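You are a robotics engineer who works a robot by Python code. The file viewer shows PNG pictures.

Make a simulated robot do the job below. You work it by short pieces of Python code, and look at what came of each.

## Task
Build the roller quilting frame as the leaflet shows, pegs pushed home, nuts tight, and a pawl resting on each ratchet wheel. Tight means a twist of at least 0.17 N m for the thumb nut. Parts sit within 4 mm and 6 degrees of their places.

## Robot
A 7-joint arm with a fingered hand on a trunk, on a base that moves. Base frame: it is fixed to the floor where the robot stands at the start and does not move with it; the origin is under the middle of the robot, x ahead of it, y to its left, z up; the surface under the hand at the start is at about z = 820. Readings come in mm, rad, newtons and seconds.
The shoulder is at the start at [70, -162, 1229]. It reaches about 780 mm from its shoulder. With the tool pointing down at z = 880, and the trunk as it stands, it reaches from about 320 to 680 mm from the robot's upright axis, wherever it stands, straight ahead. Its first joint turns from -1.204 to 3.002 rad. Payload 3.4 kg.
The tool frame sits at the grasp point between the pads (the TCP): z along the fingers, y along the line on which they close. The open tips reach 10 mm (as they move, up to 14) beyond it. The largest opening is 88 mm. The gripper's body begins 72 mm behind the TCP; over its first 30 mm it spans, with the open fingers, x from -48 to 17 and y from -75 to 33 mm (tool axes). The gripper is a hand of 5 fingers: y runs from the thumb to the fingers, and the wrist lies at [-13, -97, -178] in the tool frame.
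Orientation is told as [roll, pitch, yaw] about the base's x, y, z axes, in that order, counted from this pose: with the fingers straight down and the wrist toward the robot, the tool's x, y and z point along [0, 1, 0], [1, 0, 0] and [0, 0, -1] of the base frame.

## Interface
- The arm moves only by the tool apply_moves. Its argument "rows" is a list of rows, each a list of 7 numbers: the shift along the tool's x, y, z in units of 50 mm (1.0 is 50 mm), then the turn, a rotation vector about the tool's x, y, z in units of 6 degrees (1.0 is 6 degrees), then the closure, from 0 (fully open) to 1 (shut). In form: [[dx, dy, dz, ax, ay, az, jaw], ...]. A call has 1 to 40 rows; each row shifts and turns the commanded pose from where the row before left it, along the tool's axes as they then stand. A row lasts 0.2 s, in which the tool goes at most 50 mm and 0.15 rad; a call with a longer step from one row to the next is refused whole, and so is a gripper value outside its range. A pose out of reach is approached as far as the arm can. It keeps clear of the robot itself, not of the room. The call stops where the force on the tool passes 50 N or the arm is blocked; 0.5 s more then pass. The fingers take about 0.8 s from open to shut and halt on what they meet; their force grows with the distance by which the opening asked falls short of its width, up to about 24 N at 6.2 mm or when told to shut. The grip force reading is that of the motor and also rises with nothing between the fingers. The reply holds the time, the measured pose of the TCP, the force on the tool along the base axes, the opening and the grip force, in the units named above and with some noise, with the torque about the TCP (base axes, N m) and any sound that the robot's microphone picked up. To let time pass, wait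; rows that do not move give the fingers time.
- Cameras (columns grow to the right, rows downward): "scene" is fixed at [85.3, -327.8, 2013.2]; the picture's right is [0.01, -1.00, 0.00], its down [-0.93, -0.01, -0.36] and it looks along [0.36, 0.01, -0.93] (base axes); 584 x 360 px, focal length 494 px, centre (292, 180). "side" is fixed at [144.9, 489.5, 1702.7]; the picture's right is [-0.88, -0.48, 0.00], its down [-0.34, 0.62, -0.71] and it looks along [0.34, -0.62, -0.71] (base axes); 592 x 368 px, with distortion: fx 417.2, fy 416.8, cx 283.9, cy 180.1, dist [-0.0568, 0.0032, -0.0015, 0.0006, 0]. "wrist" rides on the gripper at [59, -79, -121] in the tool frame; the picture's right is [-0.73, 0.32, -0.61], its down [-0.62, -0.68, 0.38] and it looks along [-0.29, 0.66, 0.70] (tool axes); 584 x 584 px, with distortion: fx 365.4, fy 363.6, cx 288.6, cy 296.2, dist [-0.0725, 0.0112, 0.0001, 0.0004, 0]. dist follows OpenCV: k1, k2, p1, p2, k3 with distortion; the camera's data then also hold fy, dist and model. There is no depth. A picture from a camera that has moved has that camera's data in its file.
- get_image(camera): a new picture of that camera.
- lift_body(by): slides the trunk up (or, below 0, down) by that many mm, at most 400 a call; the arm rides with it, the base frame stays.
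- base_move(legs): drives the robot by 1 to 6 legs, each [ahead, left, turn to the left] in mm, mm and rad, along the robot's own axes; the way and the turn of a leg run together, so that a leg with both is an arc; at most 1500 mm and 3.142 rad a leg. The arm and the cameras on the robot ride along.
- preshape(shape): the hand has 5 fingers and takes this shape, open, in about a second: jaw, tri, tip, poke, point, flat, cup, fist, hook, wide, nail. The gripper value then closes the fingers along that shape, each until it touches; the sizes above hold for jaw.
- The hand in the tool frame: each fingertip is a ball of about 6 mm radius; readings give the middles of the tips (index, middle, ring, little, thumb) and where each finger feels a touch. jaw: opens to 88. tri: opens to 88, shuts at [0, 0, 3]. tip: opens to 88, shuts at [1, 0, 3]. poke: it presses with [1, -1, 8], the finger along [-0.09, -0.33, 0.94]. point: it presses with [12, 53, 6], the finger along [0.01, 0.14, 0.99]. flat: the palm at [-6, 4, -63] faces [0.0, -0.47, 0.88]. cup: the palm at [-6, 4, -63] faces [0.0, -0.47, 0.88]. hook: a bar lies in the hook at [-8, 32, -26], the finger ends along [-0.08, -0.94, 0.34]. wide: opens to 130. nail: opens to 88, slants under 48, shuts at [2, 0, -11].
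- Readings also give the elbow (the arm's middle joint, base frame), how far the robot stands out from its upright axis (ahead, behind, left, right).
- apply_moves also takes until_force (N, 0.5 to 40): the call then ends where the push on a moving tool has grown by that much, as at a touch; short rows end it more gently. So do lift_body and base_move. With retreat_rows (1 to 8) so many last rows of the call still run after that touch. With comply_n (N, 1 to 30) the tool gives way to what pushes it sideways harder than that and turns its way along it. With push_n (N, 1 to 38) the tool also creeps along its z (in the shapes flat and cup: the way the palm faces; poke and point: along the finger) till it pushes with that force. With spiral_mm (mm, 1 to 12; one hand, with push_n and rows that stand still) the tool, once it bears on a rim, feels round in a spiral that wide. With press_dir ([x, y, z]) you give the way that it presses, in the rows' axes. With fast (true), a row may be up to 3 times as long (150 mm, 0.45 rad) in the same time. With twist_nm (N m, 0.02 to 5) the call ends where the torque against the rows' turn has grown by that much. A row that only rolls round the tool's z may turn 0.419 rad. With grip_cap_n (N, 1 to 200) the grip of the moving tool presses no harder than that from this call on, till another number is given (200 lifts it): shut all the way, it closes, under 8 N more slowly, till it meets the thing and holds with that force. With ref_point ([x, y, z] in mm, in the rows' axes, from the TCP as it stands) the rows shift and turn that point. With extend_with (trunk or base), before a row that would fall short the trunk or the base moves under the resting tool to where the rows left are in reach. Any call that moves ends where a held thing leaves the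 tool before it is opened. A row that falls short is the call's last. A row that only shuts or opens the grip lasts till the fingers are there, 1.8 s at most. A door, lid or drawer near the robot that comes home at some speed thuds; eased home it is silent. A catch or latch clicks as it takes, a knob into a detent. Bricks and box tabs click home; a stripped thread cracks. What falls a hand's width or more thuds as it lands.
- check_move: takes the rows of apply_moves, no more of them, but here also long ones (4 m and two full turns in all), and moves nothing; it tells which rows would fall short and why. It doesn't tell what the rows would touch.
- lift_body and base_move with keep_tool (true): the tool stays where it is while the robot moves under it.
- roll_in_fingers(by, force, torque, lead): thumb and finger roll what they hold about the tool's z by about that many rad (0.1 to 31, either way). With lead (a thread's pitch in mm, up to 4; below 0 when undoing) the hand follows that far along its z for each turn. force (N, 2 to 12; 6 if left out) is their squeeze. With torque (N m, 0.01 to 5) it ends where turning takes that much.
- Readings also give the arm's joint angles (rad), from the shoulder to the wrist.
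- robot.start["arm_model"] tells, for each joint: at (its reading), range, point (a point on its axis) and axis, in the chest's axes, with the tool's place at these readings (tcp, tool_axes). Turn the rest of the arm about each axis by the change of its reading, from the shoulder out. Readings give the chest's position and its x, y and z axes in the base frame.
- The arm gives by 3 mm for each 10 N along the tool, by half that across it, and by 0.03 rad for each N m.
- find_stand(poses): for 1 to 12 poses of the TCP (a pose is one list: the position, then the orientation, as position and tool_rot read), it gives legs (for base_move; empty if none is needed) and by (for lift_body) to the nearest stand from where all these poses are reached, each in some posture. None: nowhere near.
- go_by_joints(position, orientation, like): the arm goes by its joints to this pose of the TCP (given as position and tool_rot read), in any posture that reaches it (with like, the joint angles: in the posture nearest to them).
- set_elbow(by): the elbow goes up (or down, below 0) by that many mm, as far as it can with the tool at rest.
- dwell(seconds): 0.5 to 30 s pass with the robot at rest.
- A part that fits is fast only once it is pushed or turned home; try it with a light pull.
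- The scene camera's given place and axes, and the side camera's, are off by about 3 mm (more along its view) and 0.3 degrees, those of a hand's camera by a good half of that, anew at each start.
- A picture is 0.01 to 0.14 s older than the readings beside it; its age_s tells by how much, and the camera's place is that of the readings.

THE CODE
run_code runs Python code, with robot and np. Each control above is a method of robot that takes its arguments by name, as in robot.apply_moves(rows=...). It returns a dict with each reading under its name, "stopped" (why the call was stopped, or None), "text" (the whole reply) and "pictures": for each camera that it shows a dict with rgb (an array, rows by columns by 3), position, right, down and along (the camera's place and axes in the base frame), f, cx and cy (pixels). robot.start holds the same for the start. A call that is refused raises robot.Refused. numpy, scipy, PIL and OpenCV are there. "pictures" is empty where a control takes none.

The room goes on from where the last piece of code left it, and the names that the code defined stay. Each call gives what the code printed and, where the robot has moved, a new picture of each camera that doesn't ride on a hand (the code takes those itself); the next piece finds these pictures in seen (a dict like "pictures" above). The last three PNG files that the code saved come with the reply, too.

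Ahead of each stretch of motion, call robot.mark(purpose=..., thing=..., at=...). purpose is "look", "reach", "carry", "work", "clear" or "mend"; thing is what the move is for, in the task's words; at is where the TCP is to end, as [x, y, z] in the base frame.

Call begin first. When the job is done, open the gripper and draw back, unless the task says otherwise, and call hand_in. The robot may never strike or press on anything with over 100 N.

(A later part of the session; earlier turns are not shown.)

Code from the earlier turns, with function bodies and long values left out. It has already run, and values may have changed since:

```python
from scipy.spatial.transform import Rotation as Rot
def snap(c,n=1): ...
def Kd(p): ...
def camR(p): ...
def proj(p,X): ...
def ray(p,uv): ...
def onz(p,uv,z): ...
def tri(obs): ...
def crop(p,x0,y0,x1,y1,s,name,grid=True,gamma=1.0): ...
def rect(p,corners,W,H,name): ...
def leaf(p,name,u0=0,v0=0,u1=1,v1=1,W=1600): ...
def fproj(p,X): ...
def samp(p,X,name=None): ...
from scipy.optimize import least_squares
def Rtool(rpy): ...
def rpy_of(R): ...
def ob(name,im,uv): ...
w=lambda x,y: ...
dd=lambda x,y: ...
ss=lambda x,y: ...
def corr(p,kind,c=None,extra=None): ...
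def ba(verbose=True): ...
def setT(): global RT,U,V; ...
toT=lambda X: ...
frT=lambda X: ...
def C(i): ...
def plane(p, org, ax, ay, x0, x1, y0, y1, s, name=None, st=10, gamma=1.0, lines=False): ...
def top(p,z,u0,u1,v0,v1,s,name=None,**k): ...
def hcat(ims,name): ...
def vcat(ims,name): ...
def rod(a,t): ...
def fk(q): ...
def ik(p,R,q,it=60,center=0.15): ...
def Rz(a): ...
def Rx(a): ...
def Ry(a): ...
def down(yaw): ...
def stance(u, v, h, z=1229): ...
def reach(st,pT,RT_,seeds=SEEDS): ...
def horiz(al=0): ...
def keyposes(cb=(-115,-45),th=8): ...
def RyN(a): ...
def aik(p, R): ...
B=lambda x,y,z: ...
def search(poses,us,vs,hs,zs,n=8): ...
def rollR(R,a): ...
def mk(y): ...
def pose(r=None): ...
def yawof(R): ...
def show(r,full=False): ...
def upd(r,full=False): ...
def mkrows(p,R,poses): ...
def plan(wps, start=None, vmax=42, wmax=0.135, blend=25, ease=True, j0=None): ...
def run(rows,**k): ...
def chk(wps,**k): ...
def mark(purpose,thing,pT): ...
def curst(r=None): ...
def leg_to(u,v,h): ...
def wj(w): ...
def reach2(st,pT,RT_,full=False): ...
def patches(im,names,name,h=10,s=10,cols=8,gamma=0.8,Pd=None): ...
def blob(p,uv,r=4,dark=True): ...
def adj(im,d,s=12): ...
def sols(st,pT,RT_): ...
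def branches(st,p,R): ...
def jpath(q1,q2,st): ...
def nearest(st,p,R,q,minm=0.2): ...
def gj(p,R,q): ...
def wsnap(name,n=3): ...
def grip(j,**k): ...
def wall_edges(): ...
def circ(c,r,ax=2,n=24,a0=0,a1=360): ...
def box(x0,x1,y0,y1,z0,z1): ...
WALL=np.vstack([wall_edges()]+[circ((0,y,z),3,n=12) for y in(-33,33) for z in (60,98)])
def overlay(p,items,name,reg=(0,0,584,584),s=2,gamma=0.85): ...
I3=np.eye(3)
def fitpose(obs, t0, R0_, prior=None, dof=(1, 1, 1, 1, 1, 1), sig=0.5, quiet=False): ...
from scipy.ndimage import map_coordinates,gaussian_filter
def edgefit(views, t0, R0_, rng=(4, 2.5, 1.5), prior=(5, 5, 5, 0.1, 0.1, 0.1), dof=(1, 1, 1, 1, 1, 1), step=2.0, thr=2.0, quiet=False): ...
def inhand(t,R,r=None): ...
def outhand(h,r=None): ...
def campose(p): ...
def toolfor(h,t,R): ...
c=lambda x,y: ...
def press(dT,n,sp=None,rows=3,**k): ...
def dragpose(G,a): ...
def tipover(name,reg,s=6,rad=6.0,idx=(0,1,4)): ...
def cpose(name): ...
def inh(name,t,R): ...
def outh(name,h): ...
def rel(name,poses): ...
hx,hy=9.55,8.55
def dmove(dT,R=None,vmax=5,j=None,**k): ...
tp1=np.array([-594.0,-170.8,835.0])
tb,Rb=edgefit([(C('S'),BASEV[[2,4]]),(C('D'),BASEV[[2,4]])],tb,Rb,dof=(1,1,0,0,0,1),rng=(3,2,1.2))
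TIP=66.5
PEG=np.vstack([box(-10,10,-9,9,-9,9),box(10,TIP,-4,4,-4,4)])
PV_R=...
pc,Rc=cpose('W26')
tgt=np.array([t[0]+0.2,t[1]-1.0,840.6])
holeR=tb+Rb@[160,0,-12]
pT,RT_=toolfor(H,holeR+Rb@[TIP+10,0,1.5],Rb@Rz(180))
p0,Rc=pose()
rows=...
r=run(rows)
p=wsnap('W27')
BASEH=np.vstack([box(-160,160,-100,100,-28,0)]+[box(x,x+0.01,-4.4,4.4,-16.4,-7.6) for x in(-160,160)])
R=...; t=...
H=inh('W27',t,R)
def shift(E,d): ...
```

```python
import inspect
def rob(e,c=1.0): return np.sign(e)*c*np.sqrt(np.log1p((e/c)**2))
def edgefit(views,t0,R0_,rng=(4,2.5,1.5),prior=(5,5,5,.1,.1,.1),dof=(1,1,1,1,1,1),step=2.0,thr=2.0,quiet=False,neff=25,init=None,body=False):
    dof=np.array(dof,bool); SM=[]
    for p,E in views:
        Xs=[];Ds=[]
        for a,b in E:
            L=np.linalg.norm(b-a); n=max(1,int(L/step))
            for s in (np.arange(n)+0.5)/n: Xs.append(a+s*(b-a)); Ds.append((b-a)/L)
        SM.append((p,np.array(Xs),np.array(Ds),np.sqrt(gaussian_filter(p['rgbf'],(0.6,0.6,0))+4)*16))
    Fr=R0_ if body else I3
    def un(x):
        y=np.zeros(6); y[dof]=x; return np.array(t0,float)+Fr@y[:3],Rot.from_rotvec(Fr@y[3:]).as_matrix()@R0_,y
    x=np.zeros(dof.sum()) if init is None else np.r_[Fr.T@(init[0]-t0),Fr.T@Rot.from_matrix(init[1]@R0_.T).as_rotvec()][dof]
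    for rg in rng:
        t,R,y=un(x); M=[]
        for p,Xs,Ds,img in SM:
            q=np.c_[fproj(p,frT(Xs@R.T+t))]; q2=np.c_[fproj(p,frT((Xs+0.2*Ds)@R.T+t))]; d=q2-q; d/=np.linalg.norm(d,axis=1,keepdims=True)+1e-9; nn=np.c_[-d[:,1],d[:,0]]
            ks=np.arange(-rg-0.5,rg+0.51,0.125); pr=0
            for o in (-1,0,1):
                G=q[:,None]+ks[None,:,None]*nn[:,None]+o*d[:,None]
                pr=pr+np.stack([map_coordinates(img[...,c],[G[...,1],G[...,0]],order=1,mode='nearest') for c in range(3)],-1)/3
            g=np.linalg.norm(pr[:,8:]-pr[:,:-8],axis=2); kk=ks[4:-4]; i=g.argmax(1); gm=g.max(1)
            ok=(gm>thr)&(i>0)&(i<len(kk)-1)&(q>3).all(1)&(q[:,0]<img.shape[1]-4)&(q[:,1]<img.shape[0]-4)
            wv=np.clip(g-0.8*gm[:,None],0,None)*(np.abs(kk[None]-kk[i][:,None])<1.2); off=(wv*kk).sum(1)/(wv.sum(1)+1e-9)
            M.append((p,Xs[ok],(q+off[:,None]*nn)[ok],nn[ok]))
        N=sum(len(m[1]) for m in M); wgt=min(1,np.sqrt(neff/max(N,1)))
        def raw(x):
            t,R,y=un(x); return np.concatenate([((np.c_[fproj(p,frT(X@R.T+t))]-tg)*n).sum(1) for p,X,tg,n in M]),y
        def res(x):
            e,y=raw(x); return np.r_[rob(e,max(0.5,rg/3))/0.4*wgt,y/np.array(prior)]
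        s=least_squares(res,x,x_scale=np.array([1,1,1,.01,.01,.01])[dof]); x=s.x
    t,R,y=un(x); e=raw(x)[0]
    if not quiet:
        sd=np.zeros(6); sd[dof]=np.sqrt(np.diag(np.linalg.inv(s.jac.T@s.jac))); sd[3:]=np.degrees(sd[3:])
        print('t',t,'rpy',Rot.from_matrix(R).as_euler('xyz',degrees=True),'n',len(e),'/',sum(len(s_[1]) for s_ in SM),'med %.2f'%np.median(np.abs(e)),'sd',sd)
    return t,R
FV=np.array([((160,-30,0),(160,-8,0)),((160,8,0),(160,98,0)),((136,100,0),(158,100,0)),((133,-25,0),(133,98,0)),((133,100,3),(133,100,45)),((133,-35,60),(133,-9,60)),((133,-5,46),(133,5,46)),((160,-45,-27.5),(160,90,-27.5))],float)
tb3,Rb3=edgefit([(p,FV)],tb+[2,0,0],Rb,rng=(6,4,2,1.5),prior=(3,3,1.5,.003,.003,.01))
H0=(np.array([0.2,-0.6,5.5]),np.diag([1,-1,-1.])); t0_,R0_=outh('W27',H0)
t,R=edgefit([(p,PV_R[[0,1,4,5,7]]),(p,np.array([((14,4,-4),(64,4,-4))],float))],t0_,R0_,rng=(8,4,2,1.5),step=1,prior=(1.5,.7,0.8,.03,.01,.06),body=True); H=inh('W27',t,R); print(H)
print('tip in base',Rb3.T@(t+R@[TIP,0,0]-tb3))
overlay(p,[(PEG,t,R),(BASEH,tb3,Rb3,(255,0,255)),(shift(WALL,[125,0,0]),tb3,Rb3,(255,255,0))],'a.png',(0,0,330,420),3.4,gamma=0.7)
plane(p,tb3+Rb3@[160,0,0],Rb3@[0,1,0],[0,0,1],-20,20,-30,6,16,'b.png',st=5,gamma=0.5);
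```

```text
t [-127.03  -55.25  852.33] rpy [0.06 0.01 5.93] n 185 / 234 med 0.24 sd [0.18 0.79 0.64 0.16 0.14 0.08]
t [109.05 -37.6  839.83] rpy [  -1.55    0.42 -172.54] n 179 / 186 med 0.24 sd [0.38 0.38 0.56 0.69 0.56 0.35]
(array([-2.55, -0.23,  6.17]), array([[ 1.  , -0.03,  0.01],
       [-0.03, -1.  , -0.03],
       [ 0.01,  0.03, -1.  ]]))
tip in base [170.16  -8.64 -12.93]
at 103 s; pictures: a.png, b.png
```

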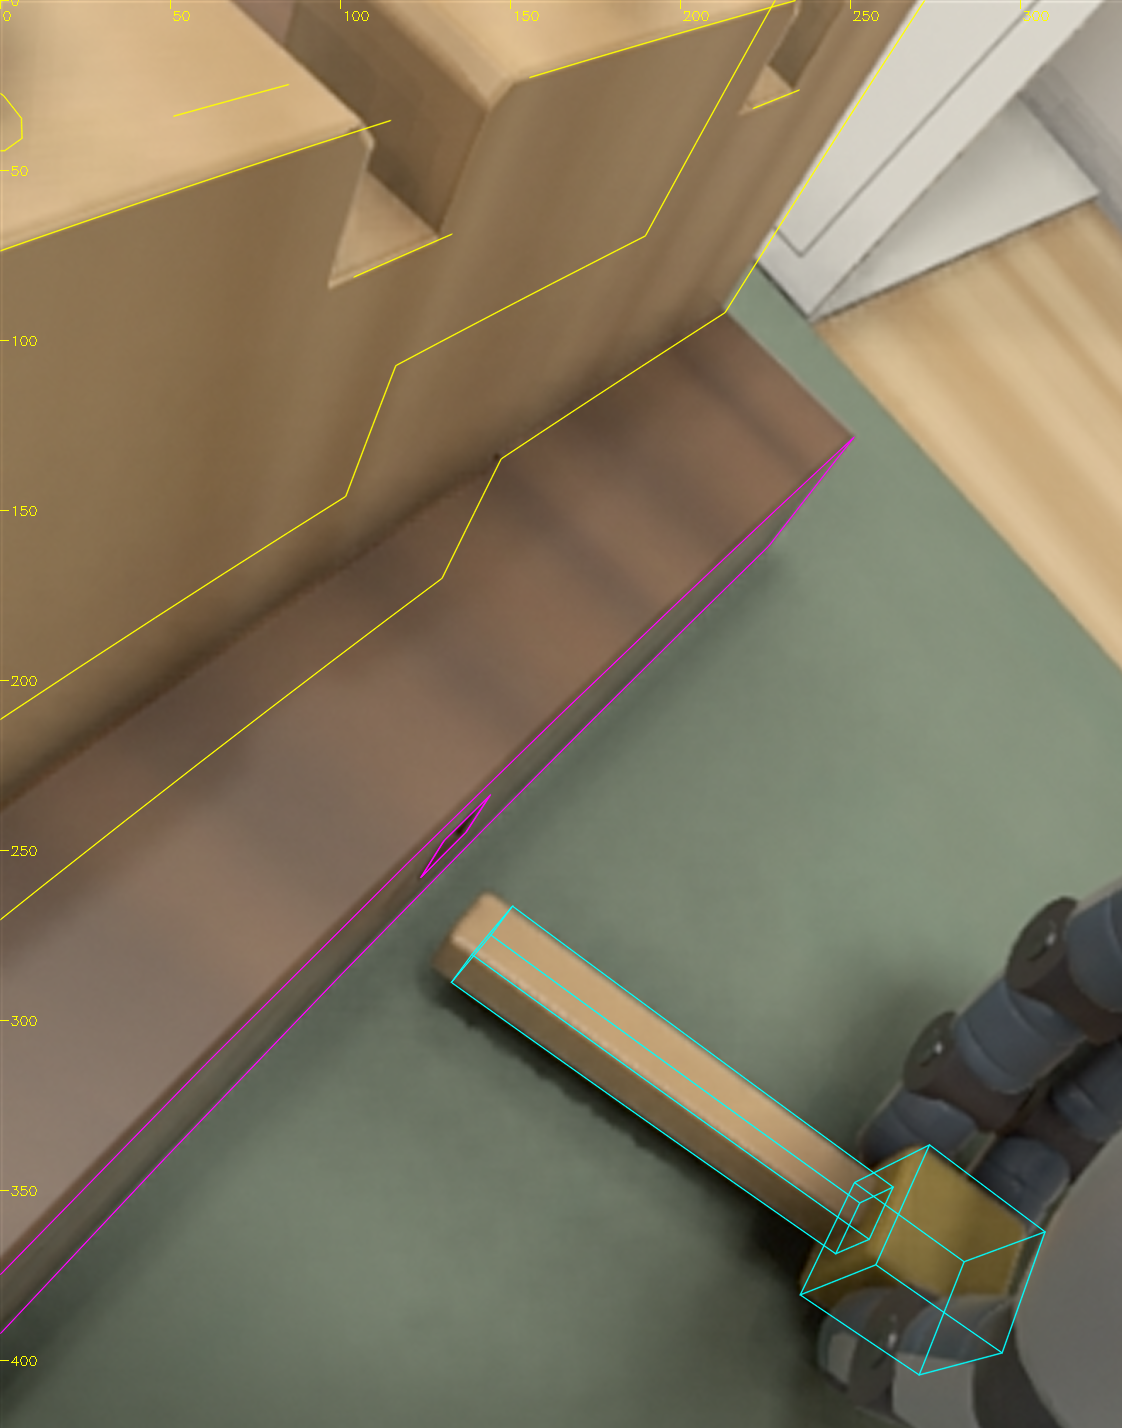

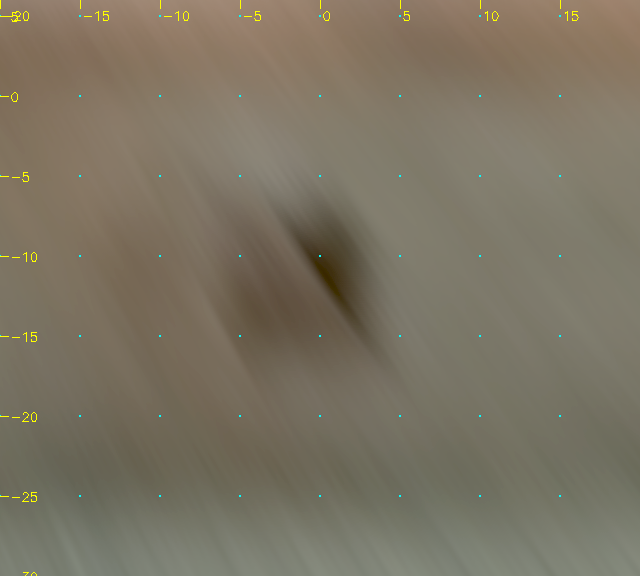

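```python
FV=np.vstack([FV,np.array([((133,-6,47),(133,-6,57)),((133,6,47),(133,6,57)),((119,-6,60),(132,-6,60))][:2]+[((133,60,47),(133,60,56)),((133,9,60),(133,55,60))],float)])
tb3,Rb3=edgefit([(p,FV)],tb+[2,0,0],Rb,rng=(6,4,2,1.5),prior=(3,3,1.5,.003,.003,.01),init=(tb3+[0,-1.5,0],Rb3),step=1.5)
E=np.array([((14,-4,4),(64,-4,4)),((TIP,-3,4),(TIP,3,4)),((TIP,4,-3),(TIP,4,3)),((14,4,-4),(64,4,-4)),((14,3.8,3.8),(64,3.8,3.8)),((-8,-hy,hy),(8,-hy,hy)),((-hx,-7,hy),(-hx,0,hy))],float)
t,R=edgefit([(p,E)],t0_,R0_,rng=(3,2,1.5),step=1,prior=(1.5,.7,0.8,.03,.01,.06),body=True,init=(t+R@[2.7,0,0],R)); H=inh('W27',t,R); print(H)
print('tip in base',Rb3.T@(t+R@[TIP,0,0]-tb3),'dir',Rb3.T@R[:,0])
overlay(p,[(PEG,t,R),(BASEH,tb3,Rb3,(255,0,255)),(shift(WALL,[125,0,0]),tb3,Rb3,(255,255,0))],'a.png',(0,0,330,420),3.4,gamma=0.7);
```

```text
t [-126.76  -57.96  852.17] rpy [-0.06 -0.01  5.95] n 255 / 359 med 0.18 sd [0.17 0.63 0.6  0.12 0.13 0.07]
t [106.04 -38.22 840.16] rpy [  -2.34    0.39 -172.51] n 184 / 185 med 0.24 sd [0.14 0.27 0.39 0.71 0.56 0.35]
(array([ 0.5 , -0.54,  5.84]), array([[ 1.  , -0.03,  0.01],
       [-0.03, -1.  , -0.04],
       [ 0.01,  0.04, -1.  ]]))
tip in base [167.12  -6.28 -12.51] dir [-1.   -0.03 -0.01]
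at 103 s; pictures: a.png
```

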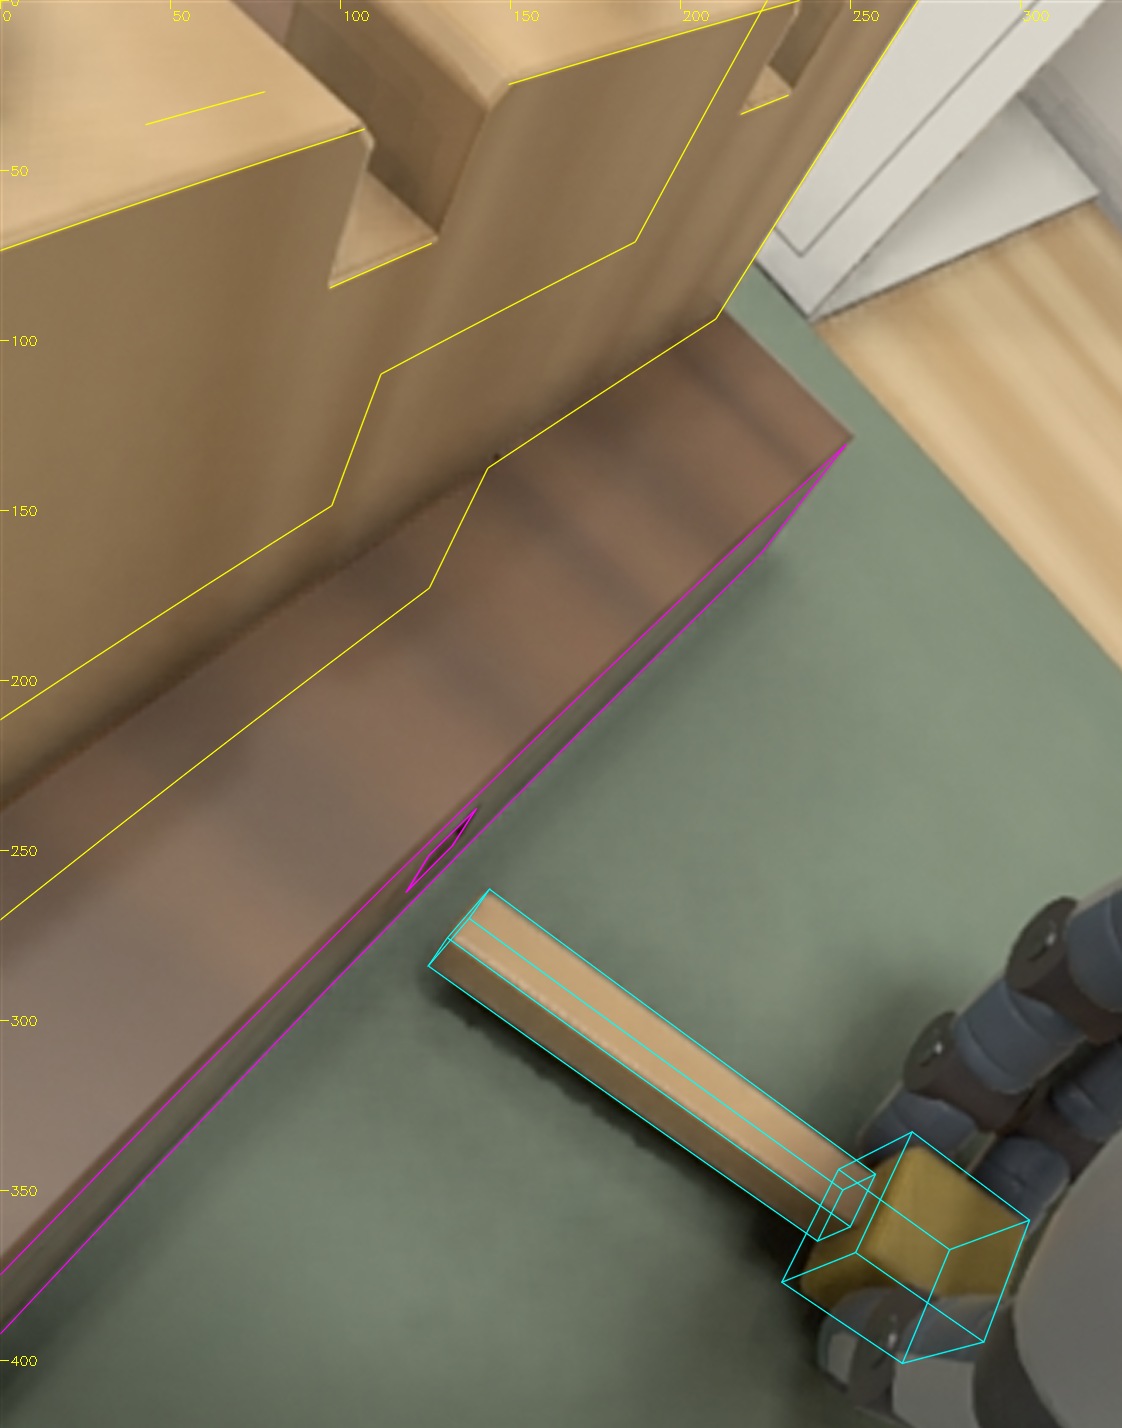

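```python
tb3=np.array([-126.9,-57.0,853.4]); Rb3=Rz(5.95)
Rw_=Rb3@Rz(180); pT,RT_=toolfor(H,tb3+Rb3@[160+TIP+1.2,0,-12],Rw_@Rx(-1))
pc,Rc=cpose('W27')
r=run(plan([(pT+Rb3@[3,0,0],RT_,None),(pT,None,None)],start=(pc,Rc),vmax=4,blend=2)[0],until_force=3)
p=wsnap('W28'); t,R=outh('W28',H)
FV0=FV[[0,1,2,3,7]]
tb4,Rb4=edgefit([(p,FV0)],tb3,Rb3,rng=(4,2,1.5),prior=(2,2,0.7,.002,.002,.005),step=1.5)
t,R=edgefit([(p,E)],t,R,rng=(3,2,1.5),step=1,prior=(1,.5,0.5,.03,.005,.03),body=True)
print('tip in base',Rb4.T@(t+R@[TIP,0,0]-tb4),'dir',Rb4.T@R[:,0])
overlay(p,[(PEG,t,R),(BASEH,tb4,Rb4,(255,0,255))],'a.png',(90,220,210,330),9,gamma=0.7);
```

```text
t 103.9 stop None | T [102.16 -30.07 847.8 ] yaw 3.99 z [-0.01 -0.03 -1.  ] | F [-0.25  0.12  0.2 ] M [-0.01  0.01  0.  ] w 12.8 g 14.2 q [-0.52  0.52  1.02  0.9   1.24 -0.67 -0.78]
    touch: [[7.8, 8.3, 2.8], [-7.8, 8.2, 2.7], -, -, [0.2, -10.2, 2.3]]
    joints allow a turn about the tool's z of: [2.094, -0.349]
t [-126.97  -52.8   851.92] rpy [0.04 0.13 5.84] n 176 / 260 med 0.24 sd [0.12 0.63 0.43 0.11 0.09 0.06]
t [100.3  -31.3  841.62] rpy [  -1.63   -0.03 -174.35] n 184 / 185 med 0.20 sd [0.14 0.2  0.31 0.68 0.28 0.21]
tip in base [161.8   -1.52  -9.9 ] dir [-1.  0. -0.]
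at 104 s; pictures: scene, side, a.png
```

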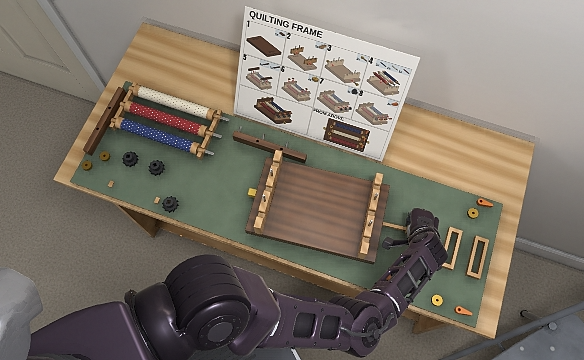

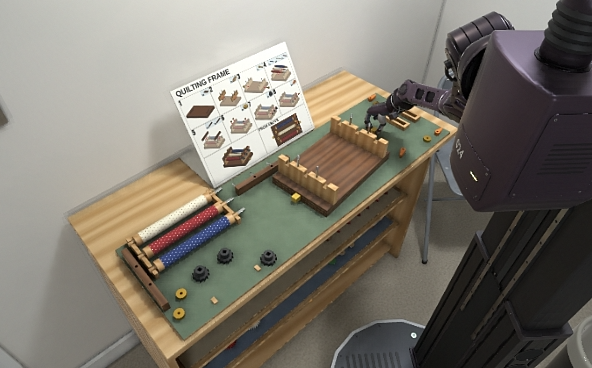

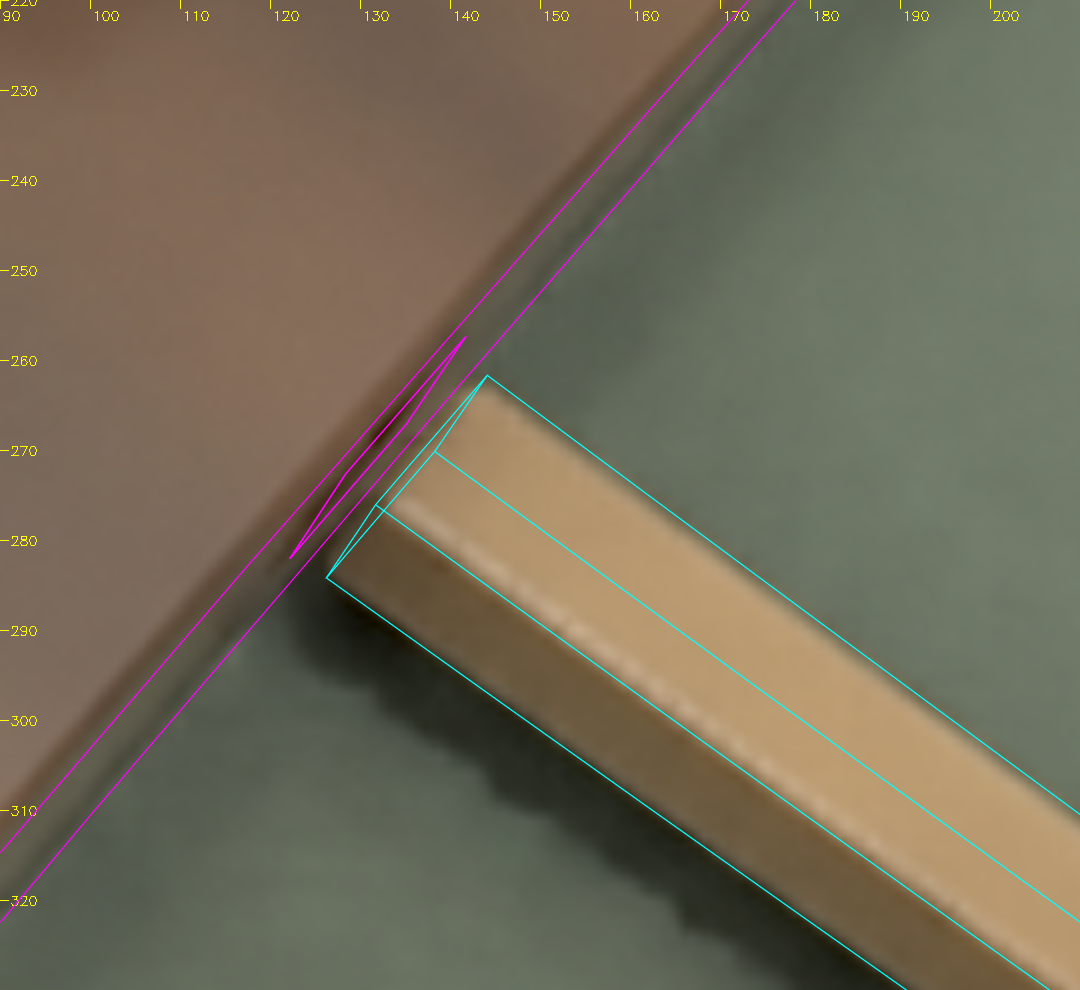

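```python
mark('work','peg',B(176,0,848))
p0,Rc=pose(); ax=Rb3@[-1,0,0]; p1=p0+Rb3@[0,-0.2,0]
rows=mkrows(p0,Rc,[(p1+ax*d,Rc,1) for d in (1,2.5,4,6,9,13,18,23,28,33,38,43,48,52,54,56)])
r=run(rows,until_force=4)
p=wsnap('W29'); t,R=outh('W29',H); print('tip in base',Rb3.T@(t+R@[TIP,0,0]-tb3)); print(r['fingertips'])
overlay(p,[(PEG,t,R),(BASEH,tb3,Rb3,(255,0,255))],'a.png',(60,200,360,450),4,gamma=0.7);
```

```text
t 107.4 stop None | T [ 45.48 -37.49 848.9 ] yaw 3.99 z [-0.01 -0.02 -1.  ] | F [ 1.08 -0.05 -0.7 ] M [ 0.02 -0.02 -0.05] w 12.8 g 13.4 q [-0.53  0.4   0.95  1.19  0.97 -0.67 -0.45]
    touch: [[7.5, 8.1, 2.7], [-8.0, 8.1, 2.3], -, -, [-0.4, -9.7, 2.1]]
    joints allow a turn about the tool's z of: [2.443, -0.873]
tip in base [107.24   0.59 -11.21]
[[7.7, 11.6, 2.8], [-8.3, 11.7, 2.5], [-20.8, -4.1, -54.5], [-30.2, -5.1, -58.7], [-0.1, -13.9, 2.1]]
at 107 s; pictures: scene, side, a.png
```

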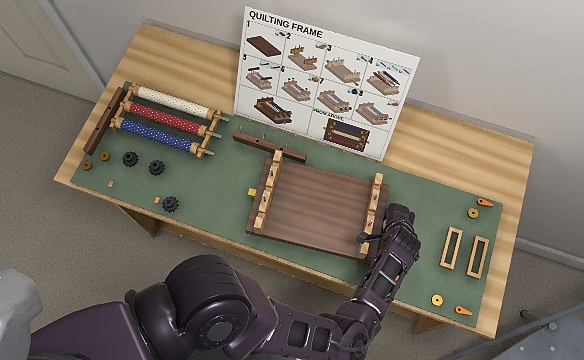

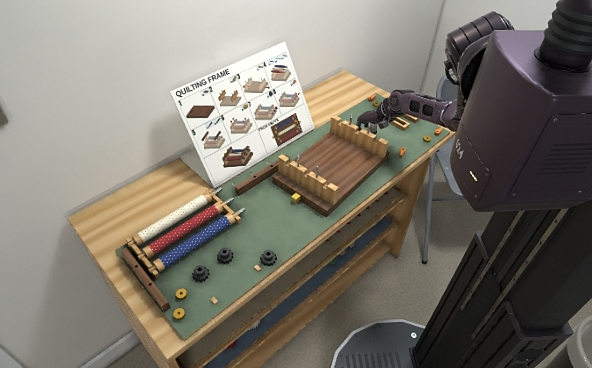

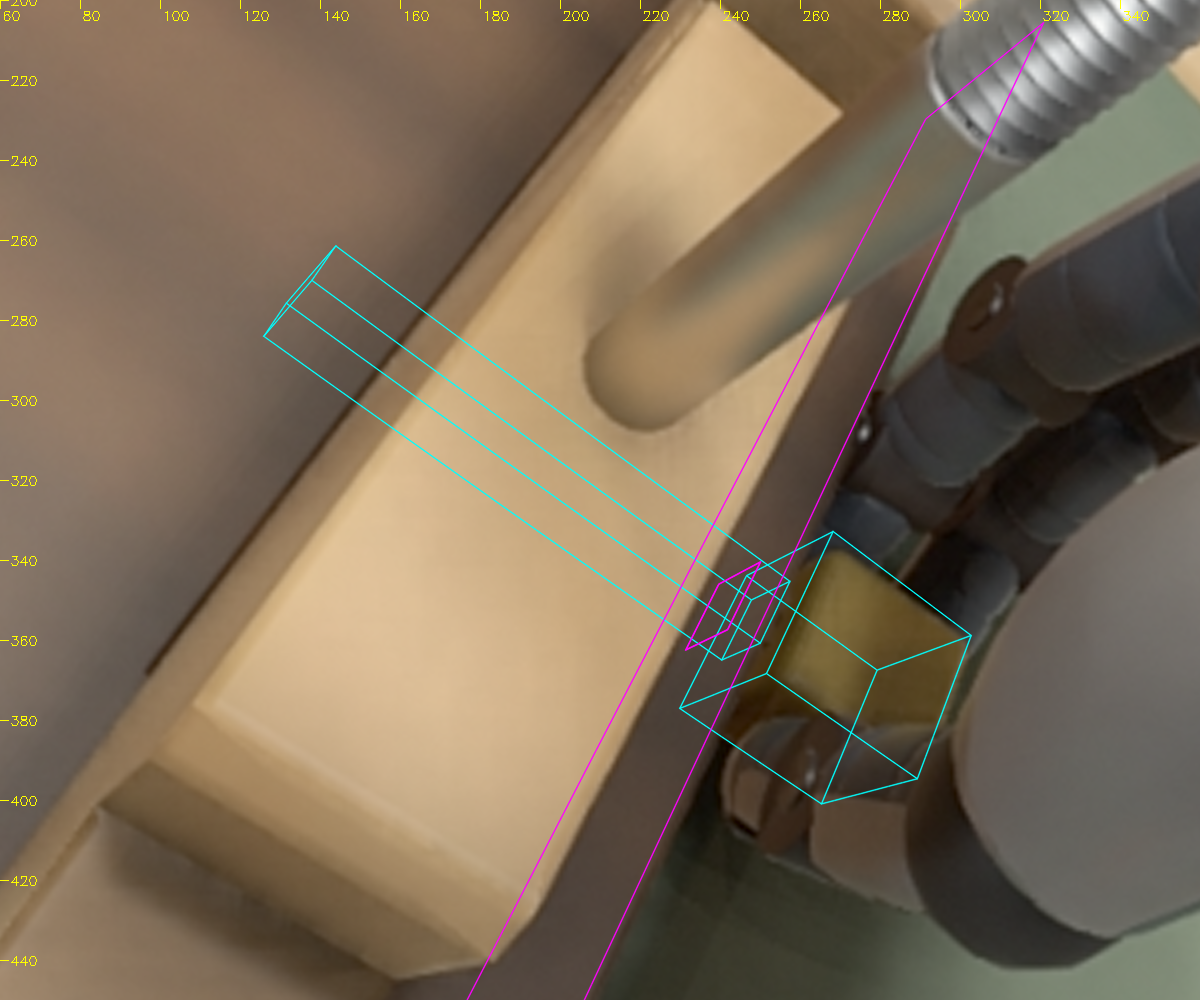

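```python
p0,Rc=pose()
pb=p0+Rb@[28,0,0]; pc=pb+Rb@[0,-4.5,-1.5]
rows=mkrows(p0,Rc,[(p0,Rc,wj(30)),(p0+Rb@[4,0,0],Rc,wj(30)),(p0+Rb@[16,0,0],Rc,wj(30)),(pb+Rb@[-2,0,0],Rc,wj(30)),(pc,Rc,wj(10)),(pc,Rc,wj(2))])
r=run(rows)
p0,Rc=pose()
rows=mkrows(p0,Rc,[(p0+ax*d,Rc,wj(2)) for d in (3,5.5,7,8.5,10,11,12,13,14,15,16)])
r=run(rows,until_force=6.5); print(r['fingertips'])
p=wsnap('W30'); print('TCP in base',Rb3.T@(cpose('W30')[0]-tb3))
overlay(p,[(PEG,tb3+Rb3@[170,0,-12],Rb3@Rz(180)),(BASEH,tb3,Rb3,(255,0,255))],'a.png',(120,230,340,430),5,gamma=0.6);
```

```text
t 110.9 stop None | T [ 73.74 -39.36 845.2 ] yaw 3.99 z [-0.01 -0.03 -1.  ] | F [-1.07 -0.58 -0.3 ] M [ 0.   -0.03 -0.04] w 1.1 g 0.1 q [-0.55  0.45  0.97  1.07  1.11 -0.65 -0.6 ]
    joints allow a turn about the tool's z of: [2.269, -0.698]
t 113.5 stop stopped in row 10: the force on the tool changed by as much as was asked; the commanded pose now lies on the row's line, as far along as the tool got | T [ 63.15 -40.27 846.2 ] yaw 3.88 z [-0.01 -0.03 -1.  ] | F [1.89 0.65 0.2 ] M [ 0.02  0.04 -0.04] w 2.2 g 0.0 q [-0.55  0.42  0.96  1.13  1.05 -0.65 -0.53]
    touch: [[12.6, 11.3, -0.4], -, -, -, -]
    joints allow a turn about the tool's z of: [2.269, -0.698]
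    stopped in row 10: the force on the tool changed by as much as was asked; the commanded pose now lies on the row's line, as far along as the tool got
[[6.9, 7.1, 3.1], [-6.5, 6.4, 2.9], [-20.7, -5.8, -46.5], [-30.6, -7.1, -52.6], [-0.2, -7.4, 1.7]]
TCP in base [190.68  -3.52  -5.85]
at 113 s; pictures: scene, side, a.png
```

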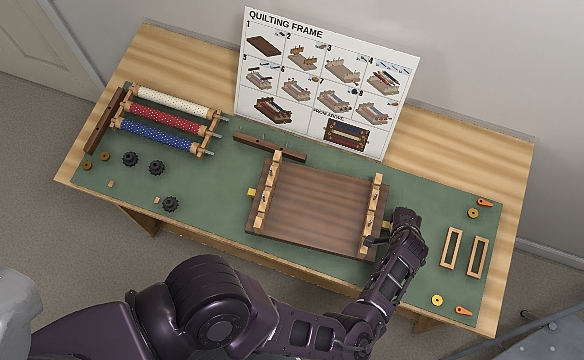

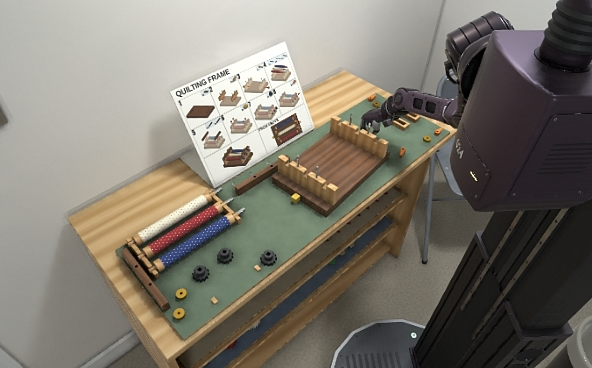

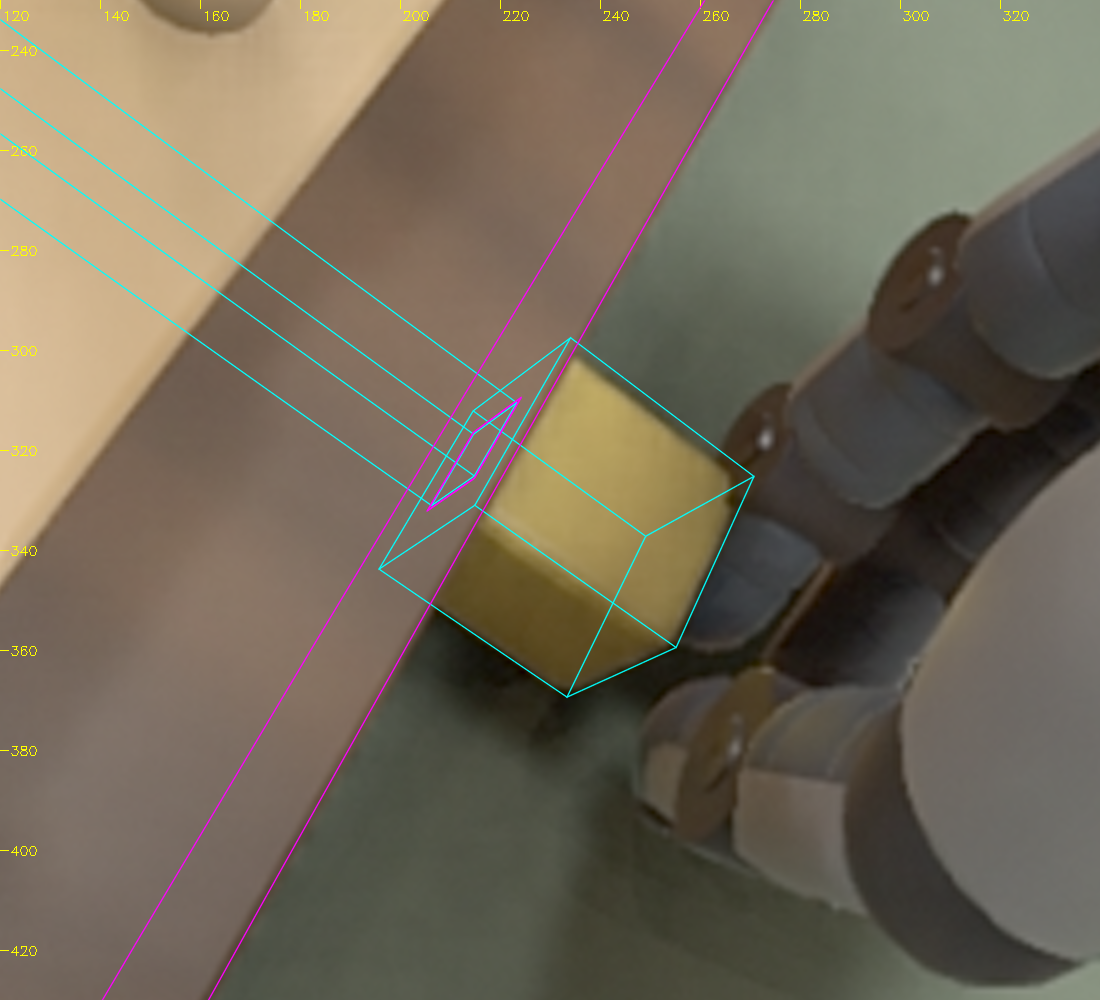

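```python
tb=np.array([-127.5,-56.5,853.8]); Rb=Rz(5.9); th=5.9; cb=tb[:2]
def reach2(st,pT,RT_,full=False):
    c,Rc=st; r=aik(Rc.T@(np.array(pT,float)-c),Rc.T@RT_)
    if r is None: return (-9,None,None) if full else -9
    Q,E,m=r; Ew=E@Rc.T+c
    ok=(Ew[:,2]>1000)&~((E[:,0]<190)&(E[:,1]>-200))&(Q[:,0]>-1.15)&(Q[:,2]<1.2)&(Q[:,2]>-1.9)&(Q[:,1]<1.45)&(Q[:,0]<2.3)&(Q[:,5]<0)
    m=np.where(ok,m,-5); i=m.argmax()
    return (m[i],Q[i],Ew[i]) if full else m[i]
ph3={'cream':[([-590,95,847],down(0))],'blue':[([-590,-10,847],down(0))],'blueup':[([-590,-10,950],down(0))],'mid':[([-380,0,990],down(0))],'rB':[(B(0,66,907),down(th))],'rF':[(B(0,-66,907),down(th))],'rFup':[(B(0,-66,980),down(th))],'capL':[([-741,-45,845],down(90))],'capLp':[(B(-125,-20,935),down(90+th))],'capR':[([-325,60,845],down(0))],'capRp':[(B(125,0,935),down(-90+th))]}
o3=search(ph3,range(-650,-250,25),[-610,-580,-550,-515],[19,35,50,65],[1300,1379,1440],8)
o3=search(ph3,range(-650,-250,25),[-610,-580,-550,-515],[50],[1379],4)
o3=search({k:v for k,v in ph3.items() if 'cap' not in k},range(-650,-250,25),[-610,-580,-550,-515],[19,35,50],[1300,1379],4)
```

```text
['cream', 'blue', 'blueup', 'mid', 'rB', 'rF', 'rFup', 'capL', 'capLp', 'capR', 'capRp']
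0.27 (-550, -550, 35, 1379) [0.61 0.48 0.27 0.54 0.51 0.52 0.4  0.63 0.33 0.77 0.41]
0.26 (-500, -515, 50, 1440) [0.5  0.59 0.26 0.46 0.47 0.41 0.28 0.46 0.29 0.69 0.45]
0.25 (-550, -580, 19, 1300) [0.46 0.42 0.25 0.5  0.75 0.54 0.4  0.47 0.29 0.87 0.5 ]
0.25 (-525, -610, 35, 1300) [0.51 0.46 0.26 0.46 0.68 0.45 0.3  0.54 0.25 0.85 0.53]
0.24 (-500, -610, 35, 1300) [0.4  0.45 0.24 0.42 0.72 0.45 0.29 0.39 0.28 0.9  0.43]
0.24 (-600, -515, 19, 1379) [0.67 0.47 0.24 0.62 0.42 0.6  0.47 0.7  0.3  0.77 0.3 ]
0.24 (-525, -580, 19, 1300) [0.32 0.41 0.24 0.45 0.87 0.53 0.4  0.27 0.36 0.91 0.41]
0.23 (-475, -515, 50, 1440) [0.4  0.58 0.23 0.44 0.66 0.45 0.28 0.29 0.31 0.75 0.63]
['cream', 'blue', 'blueup', 'mid', 'rB', 'rF', 'rFup', 'capL', 'capLp', 'capR', 'capRp']
0.21 (-475, -580, 50, 1379) [0.36 0.53 0.32 0.41 0.67 0.39 0.21 0.33 0.25 0.77 0.6 ]
0.19 (-450, -550, 50, 1379) [0.57 0.41 0.19 0.35 0.61 0.37 0.2  0.49 0.22 0.98 0.28]
0.19 (-425, -550, 50, 1379) [0.46 0.42 0.19 0.37 0.61 0.44 0.2  0.28 0.27 0.92 0.22]
0.14 (-500, -580, 50, 1379) [0.47 0.53 0.33 0.42 0.48 0.45 0.14 0.49 0.22 0.72 0.38]
['cream', 'blue', 'blueup', 'mid', 'rB', 'rF', 'rFup']
0.29 (-600, -580, 19, 1300) [0.61 0.46 0.29 0.59 0.35 0.57 0.41]
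0.28 (-550, -610, 35, 1300) [0.59 0.48 0.28 0.51 0.49 0.44 0.28]
0.27 (-550, -550, 35, 1379) [0.61 0.48 0.27 0.54 0.51 0.52 0.4 ]
0.27 (-575, -580, 19, 1300) [0.55 0.44 0.27 0.54 0.59 0.56 0.4 ]
at 113 s; pictures: none, as the robot has not moved
```

```python
mark('reach','blue roller',[-590,-10,847])
p0,Rc=pose()
wps=[(p0+Rb@[22,0,6],None,None),([85,-25,985],down(8),wj(20)),([-250,-5,990],down(12),wj(36)),([-422,-45,985],down(15),None)]
rows,_=plan(wps,vmax=45,blend=30); rc=robot.check_move(rows=rows); print(len(rows),rc['text'])
if 'every row' in rc['text']:
    r=run(rows)
    r=upd(robot.base_move(legs=[leg_to(-550,-550,35)])); print(curst())
    p=wsnap('W31'); crop(p,0,0,584,584,2,'a.png');
```

```text
17 every row is in reach
fingertips at the last pose, as now bent (base frame): [[565.0, -105.0, 982.0], [564.0, -119.0, 982.0], [550.0, -132.0, 1032.0], [548.0, -142.0, 1037.0], [550.0, -111.0, 983.0]]
t 117.9 stop None | T [-422.32  -48.35  985.6 ] yaw 15.22 z [-0.   -0.01 -1.  ] | F [ 0.15  0.79 -0.2 ] M [ 0.02 -0.03  0.  ] w 35.4 g 0.1 q [ 0.38  0.87 -0.75  1.89  0.25 -1.41  1.38]
    joints allow a turn about the tool's z of: [0.0, -3.142]
t 120.1 stop None | T [-588.82  -16.9   985.4 ] yaw 0.27 z [-0.   -0.01 -1.  ] | F [0.09 0.67 0.  ] M [ 0.   -0.01  0.01] w 35.4 g 0.1 q [ 0.38  0.87 -0.75  1.89  0.25 -1.41  1.38]
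(array([-545.54, -555.28, 1375.8 ]), array([[-0.58, -0.82,  0.  ],
       [ 0.82, -0.58,  0.  ],
       [ 0.  ,  0.  ,  1.  ]]))
at 120 s; pictures: scene, side, a.png
```

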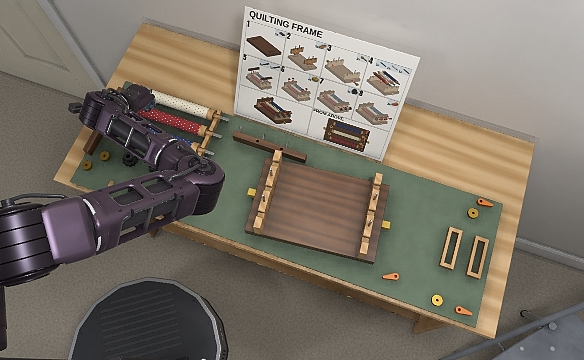

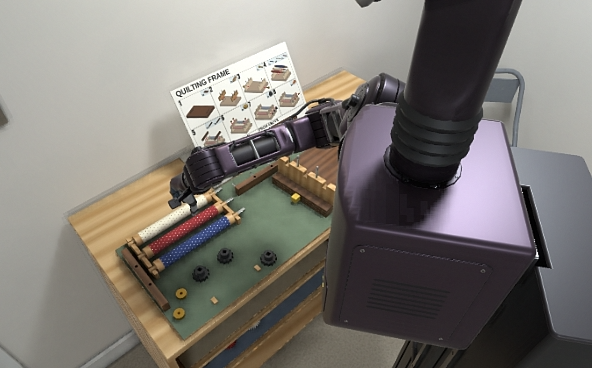

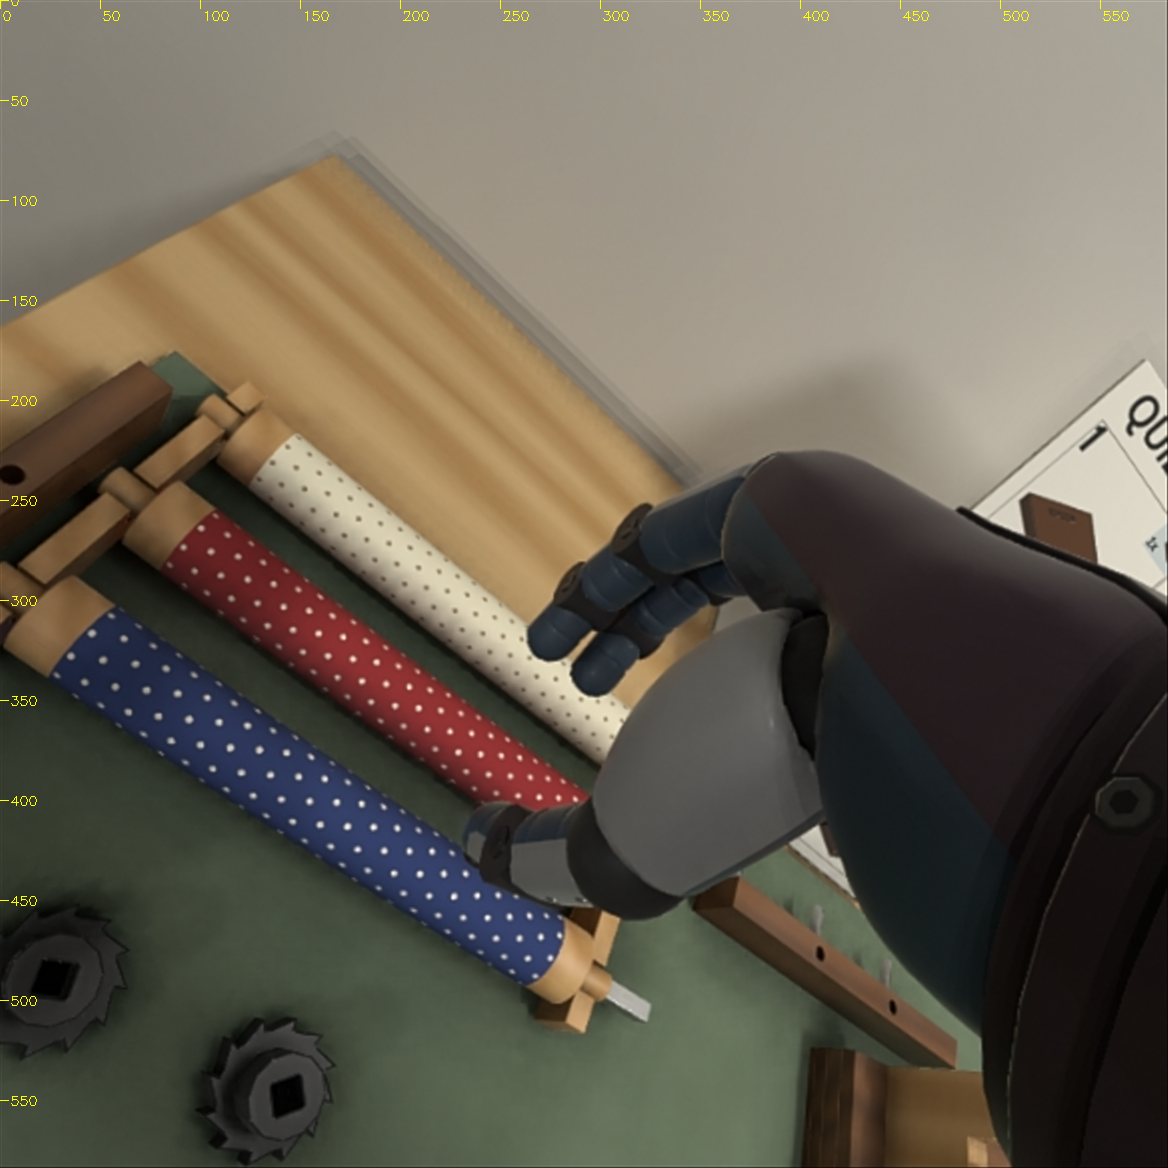

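```python
def cyl(p,t,R,x0,x1,r,sides=(0,1)):
    c=R.T@(toT(p['position'])-t); d=np.hypot(c[1],c[2]); a=np.arctan2(c[2],c[1]); b=np.arccos(r/d); E=[]
    for s in sides:
        g=a+(b if s else -b); E.append(((x0,r*np.cos(g),r*np.sin(g)),(x1,r*np.cos(g),r*np.sin(g))))
    return np.array(E,float)
def arc(p,t,R,x,r,half=70,n=14):
    c=R.T@(toT(p['position'])-t); a=np.degrees(np.arctan2(c[2],c[1])); return circ((x,0,0),r,0,n,a-half,a+half)
def ROLL(p,t,R): return np.vstack([cyl(p,t,R,-115,115,15),cyl(p,t,R,-135,-115,5),cyl(p,t,R,115,135,5),box(135,160,-4,4,-4,4)]+[arc(p,t,R,x,15,80) for x in(-115,-100,100,115)]+[arc(p,t,R,x,5,80) for x in(-135,135)])
RO={'blue':np.array([-591.5,-8.5,846.]),'red':np.array([-591.5,43.5,846.]),'cream':np.array([-591.5,95.5,846.])}
for k,t0 in RO.items():
    V=[]
    for nm in ['W31','S1','D1']:
        q=C(nm); E_=[cyl(q,t0,I3,-95,20 if nm=='W31' else 95,15),arc(q,t0,I3,-100,15,55)]
        if nm!='W31' or k=='blue': E_.append(arc(q,t0,I3,100,15,55))
        V.append((q,np.vstack(E_)))
    RO[k],_=edgefit(V,t0,I3,dof=(1,1,1,0,0,1),rng=(3,2,1.2),step=3)
overlay(p,[(ROLL(p,t,I3),t,I3) for t in RO.values()],'a.png',(0,160,400,560),3.2)
a=top(p,850,-490,-420,-35,15,14,st=5); 
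b=top(p,852,-660,-530,-120,-60,9,st=5,gamma=0.5); vcat([a,b],'b.png')
```

```text
t [-589.27  -10.18  844.54] rpy [0.   0.   0.15] n 317 / 412 med 0.36 sd [0.21 0.26 0.53 0.   0.   0.22]
t [-589.51   42.59  843.79] rpy [0.   0.   0.19] n 343 / 398 med 0.27 sd [0.34 0.63 1.14 0.   0.   0.23]
t [-589.76   93.83  844.34] rpy [0.   0.   0.04] n 395 / 398 med 0.22 sd [0.33 0.72 1.04 0.   0.   0.25]
at 120 s; pictures: a.png, b.png
```

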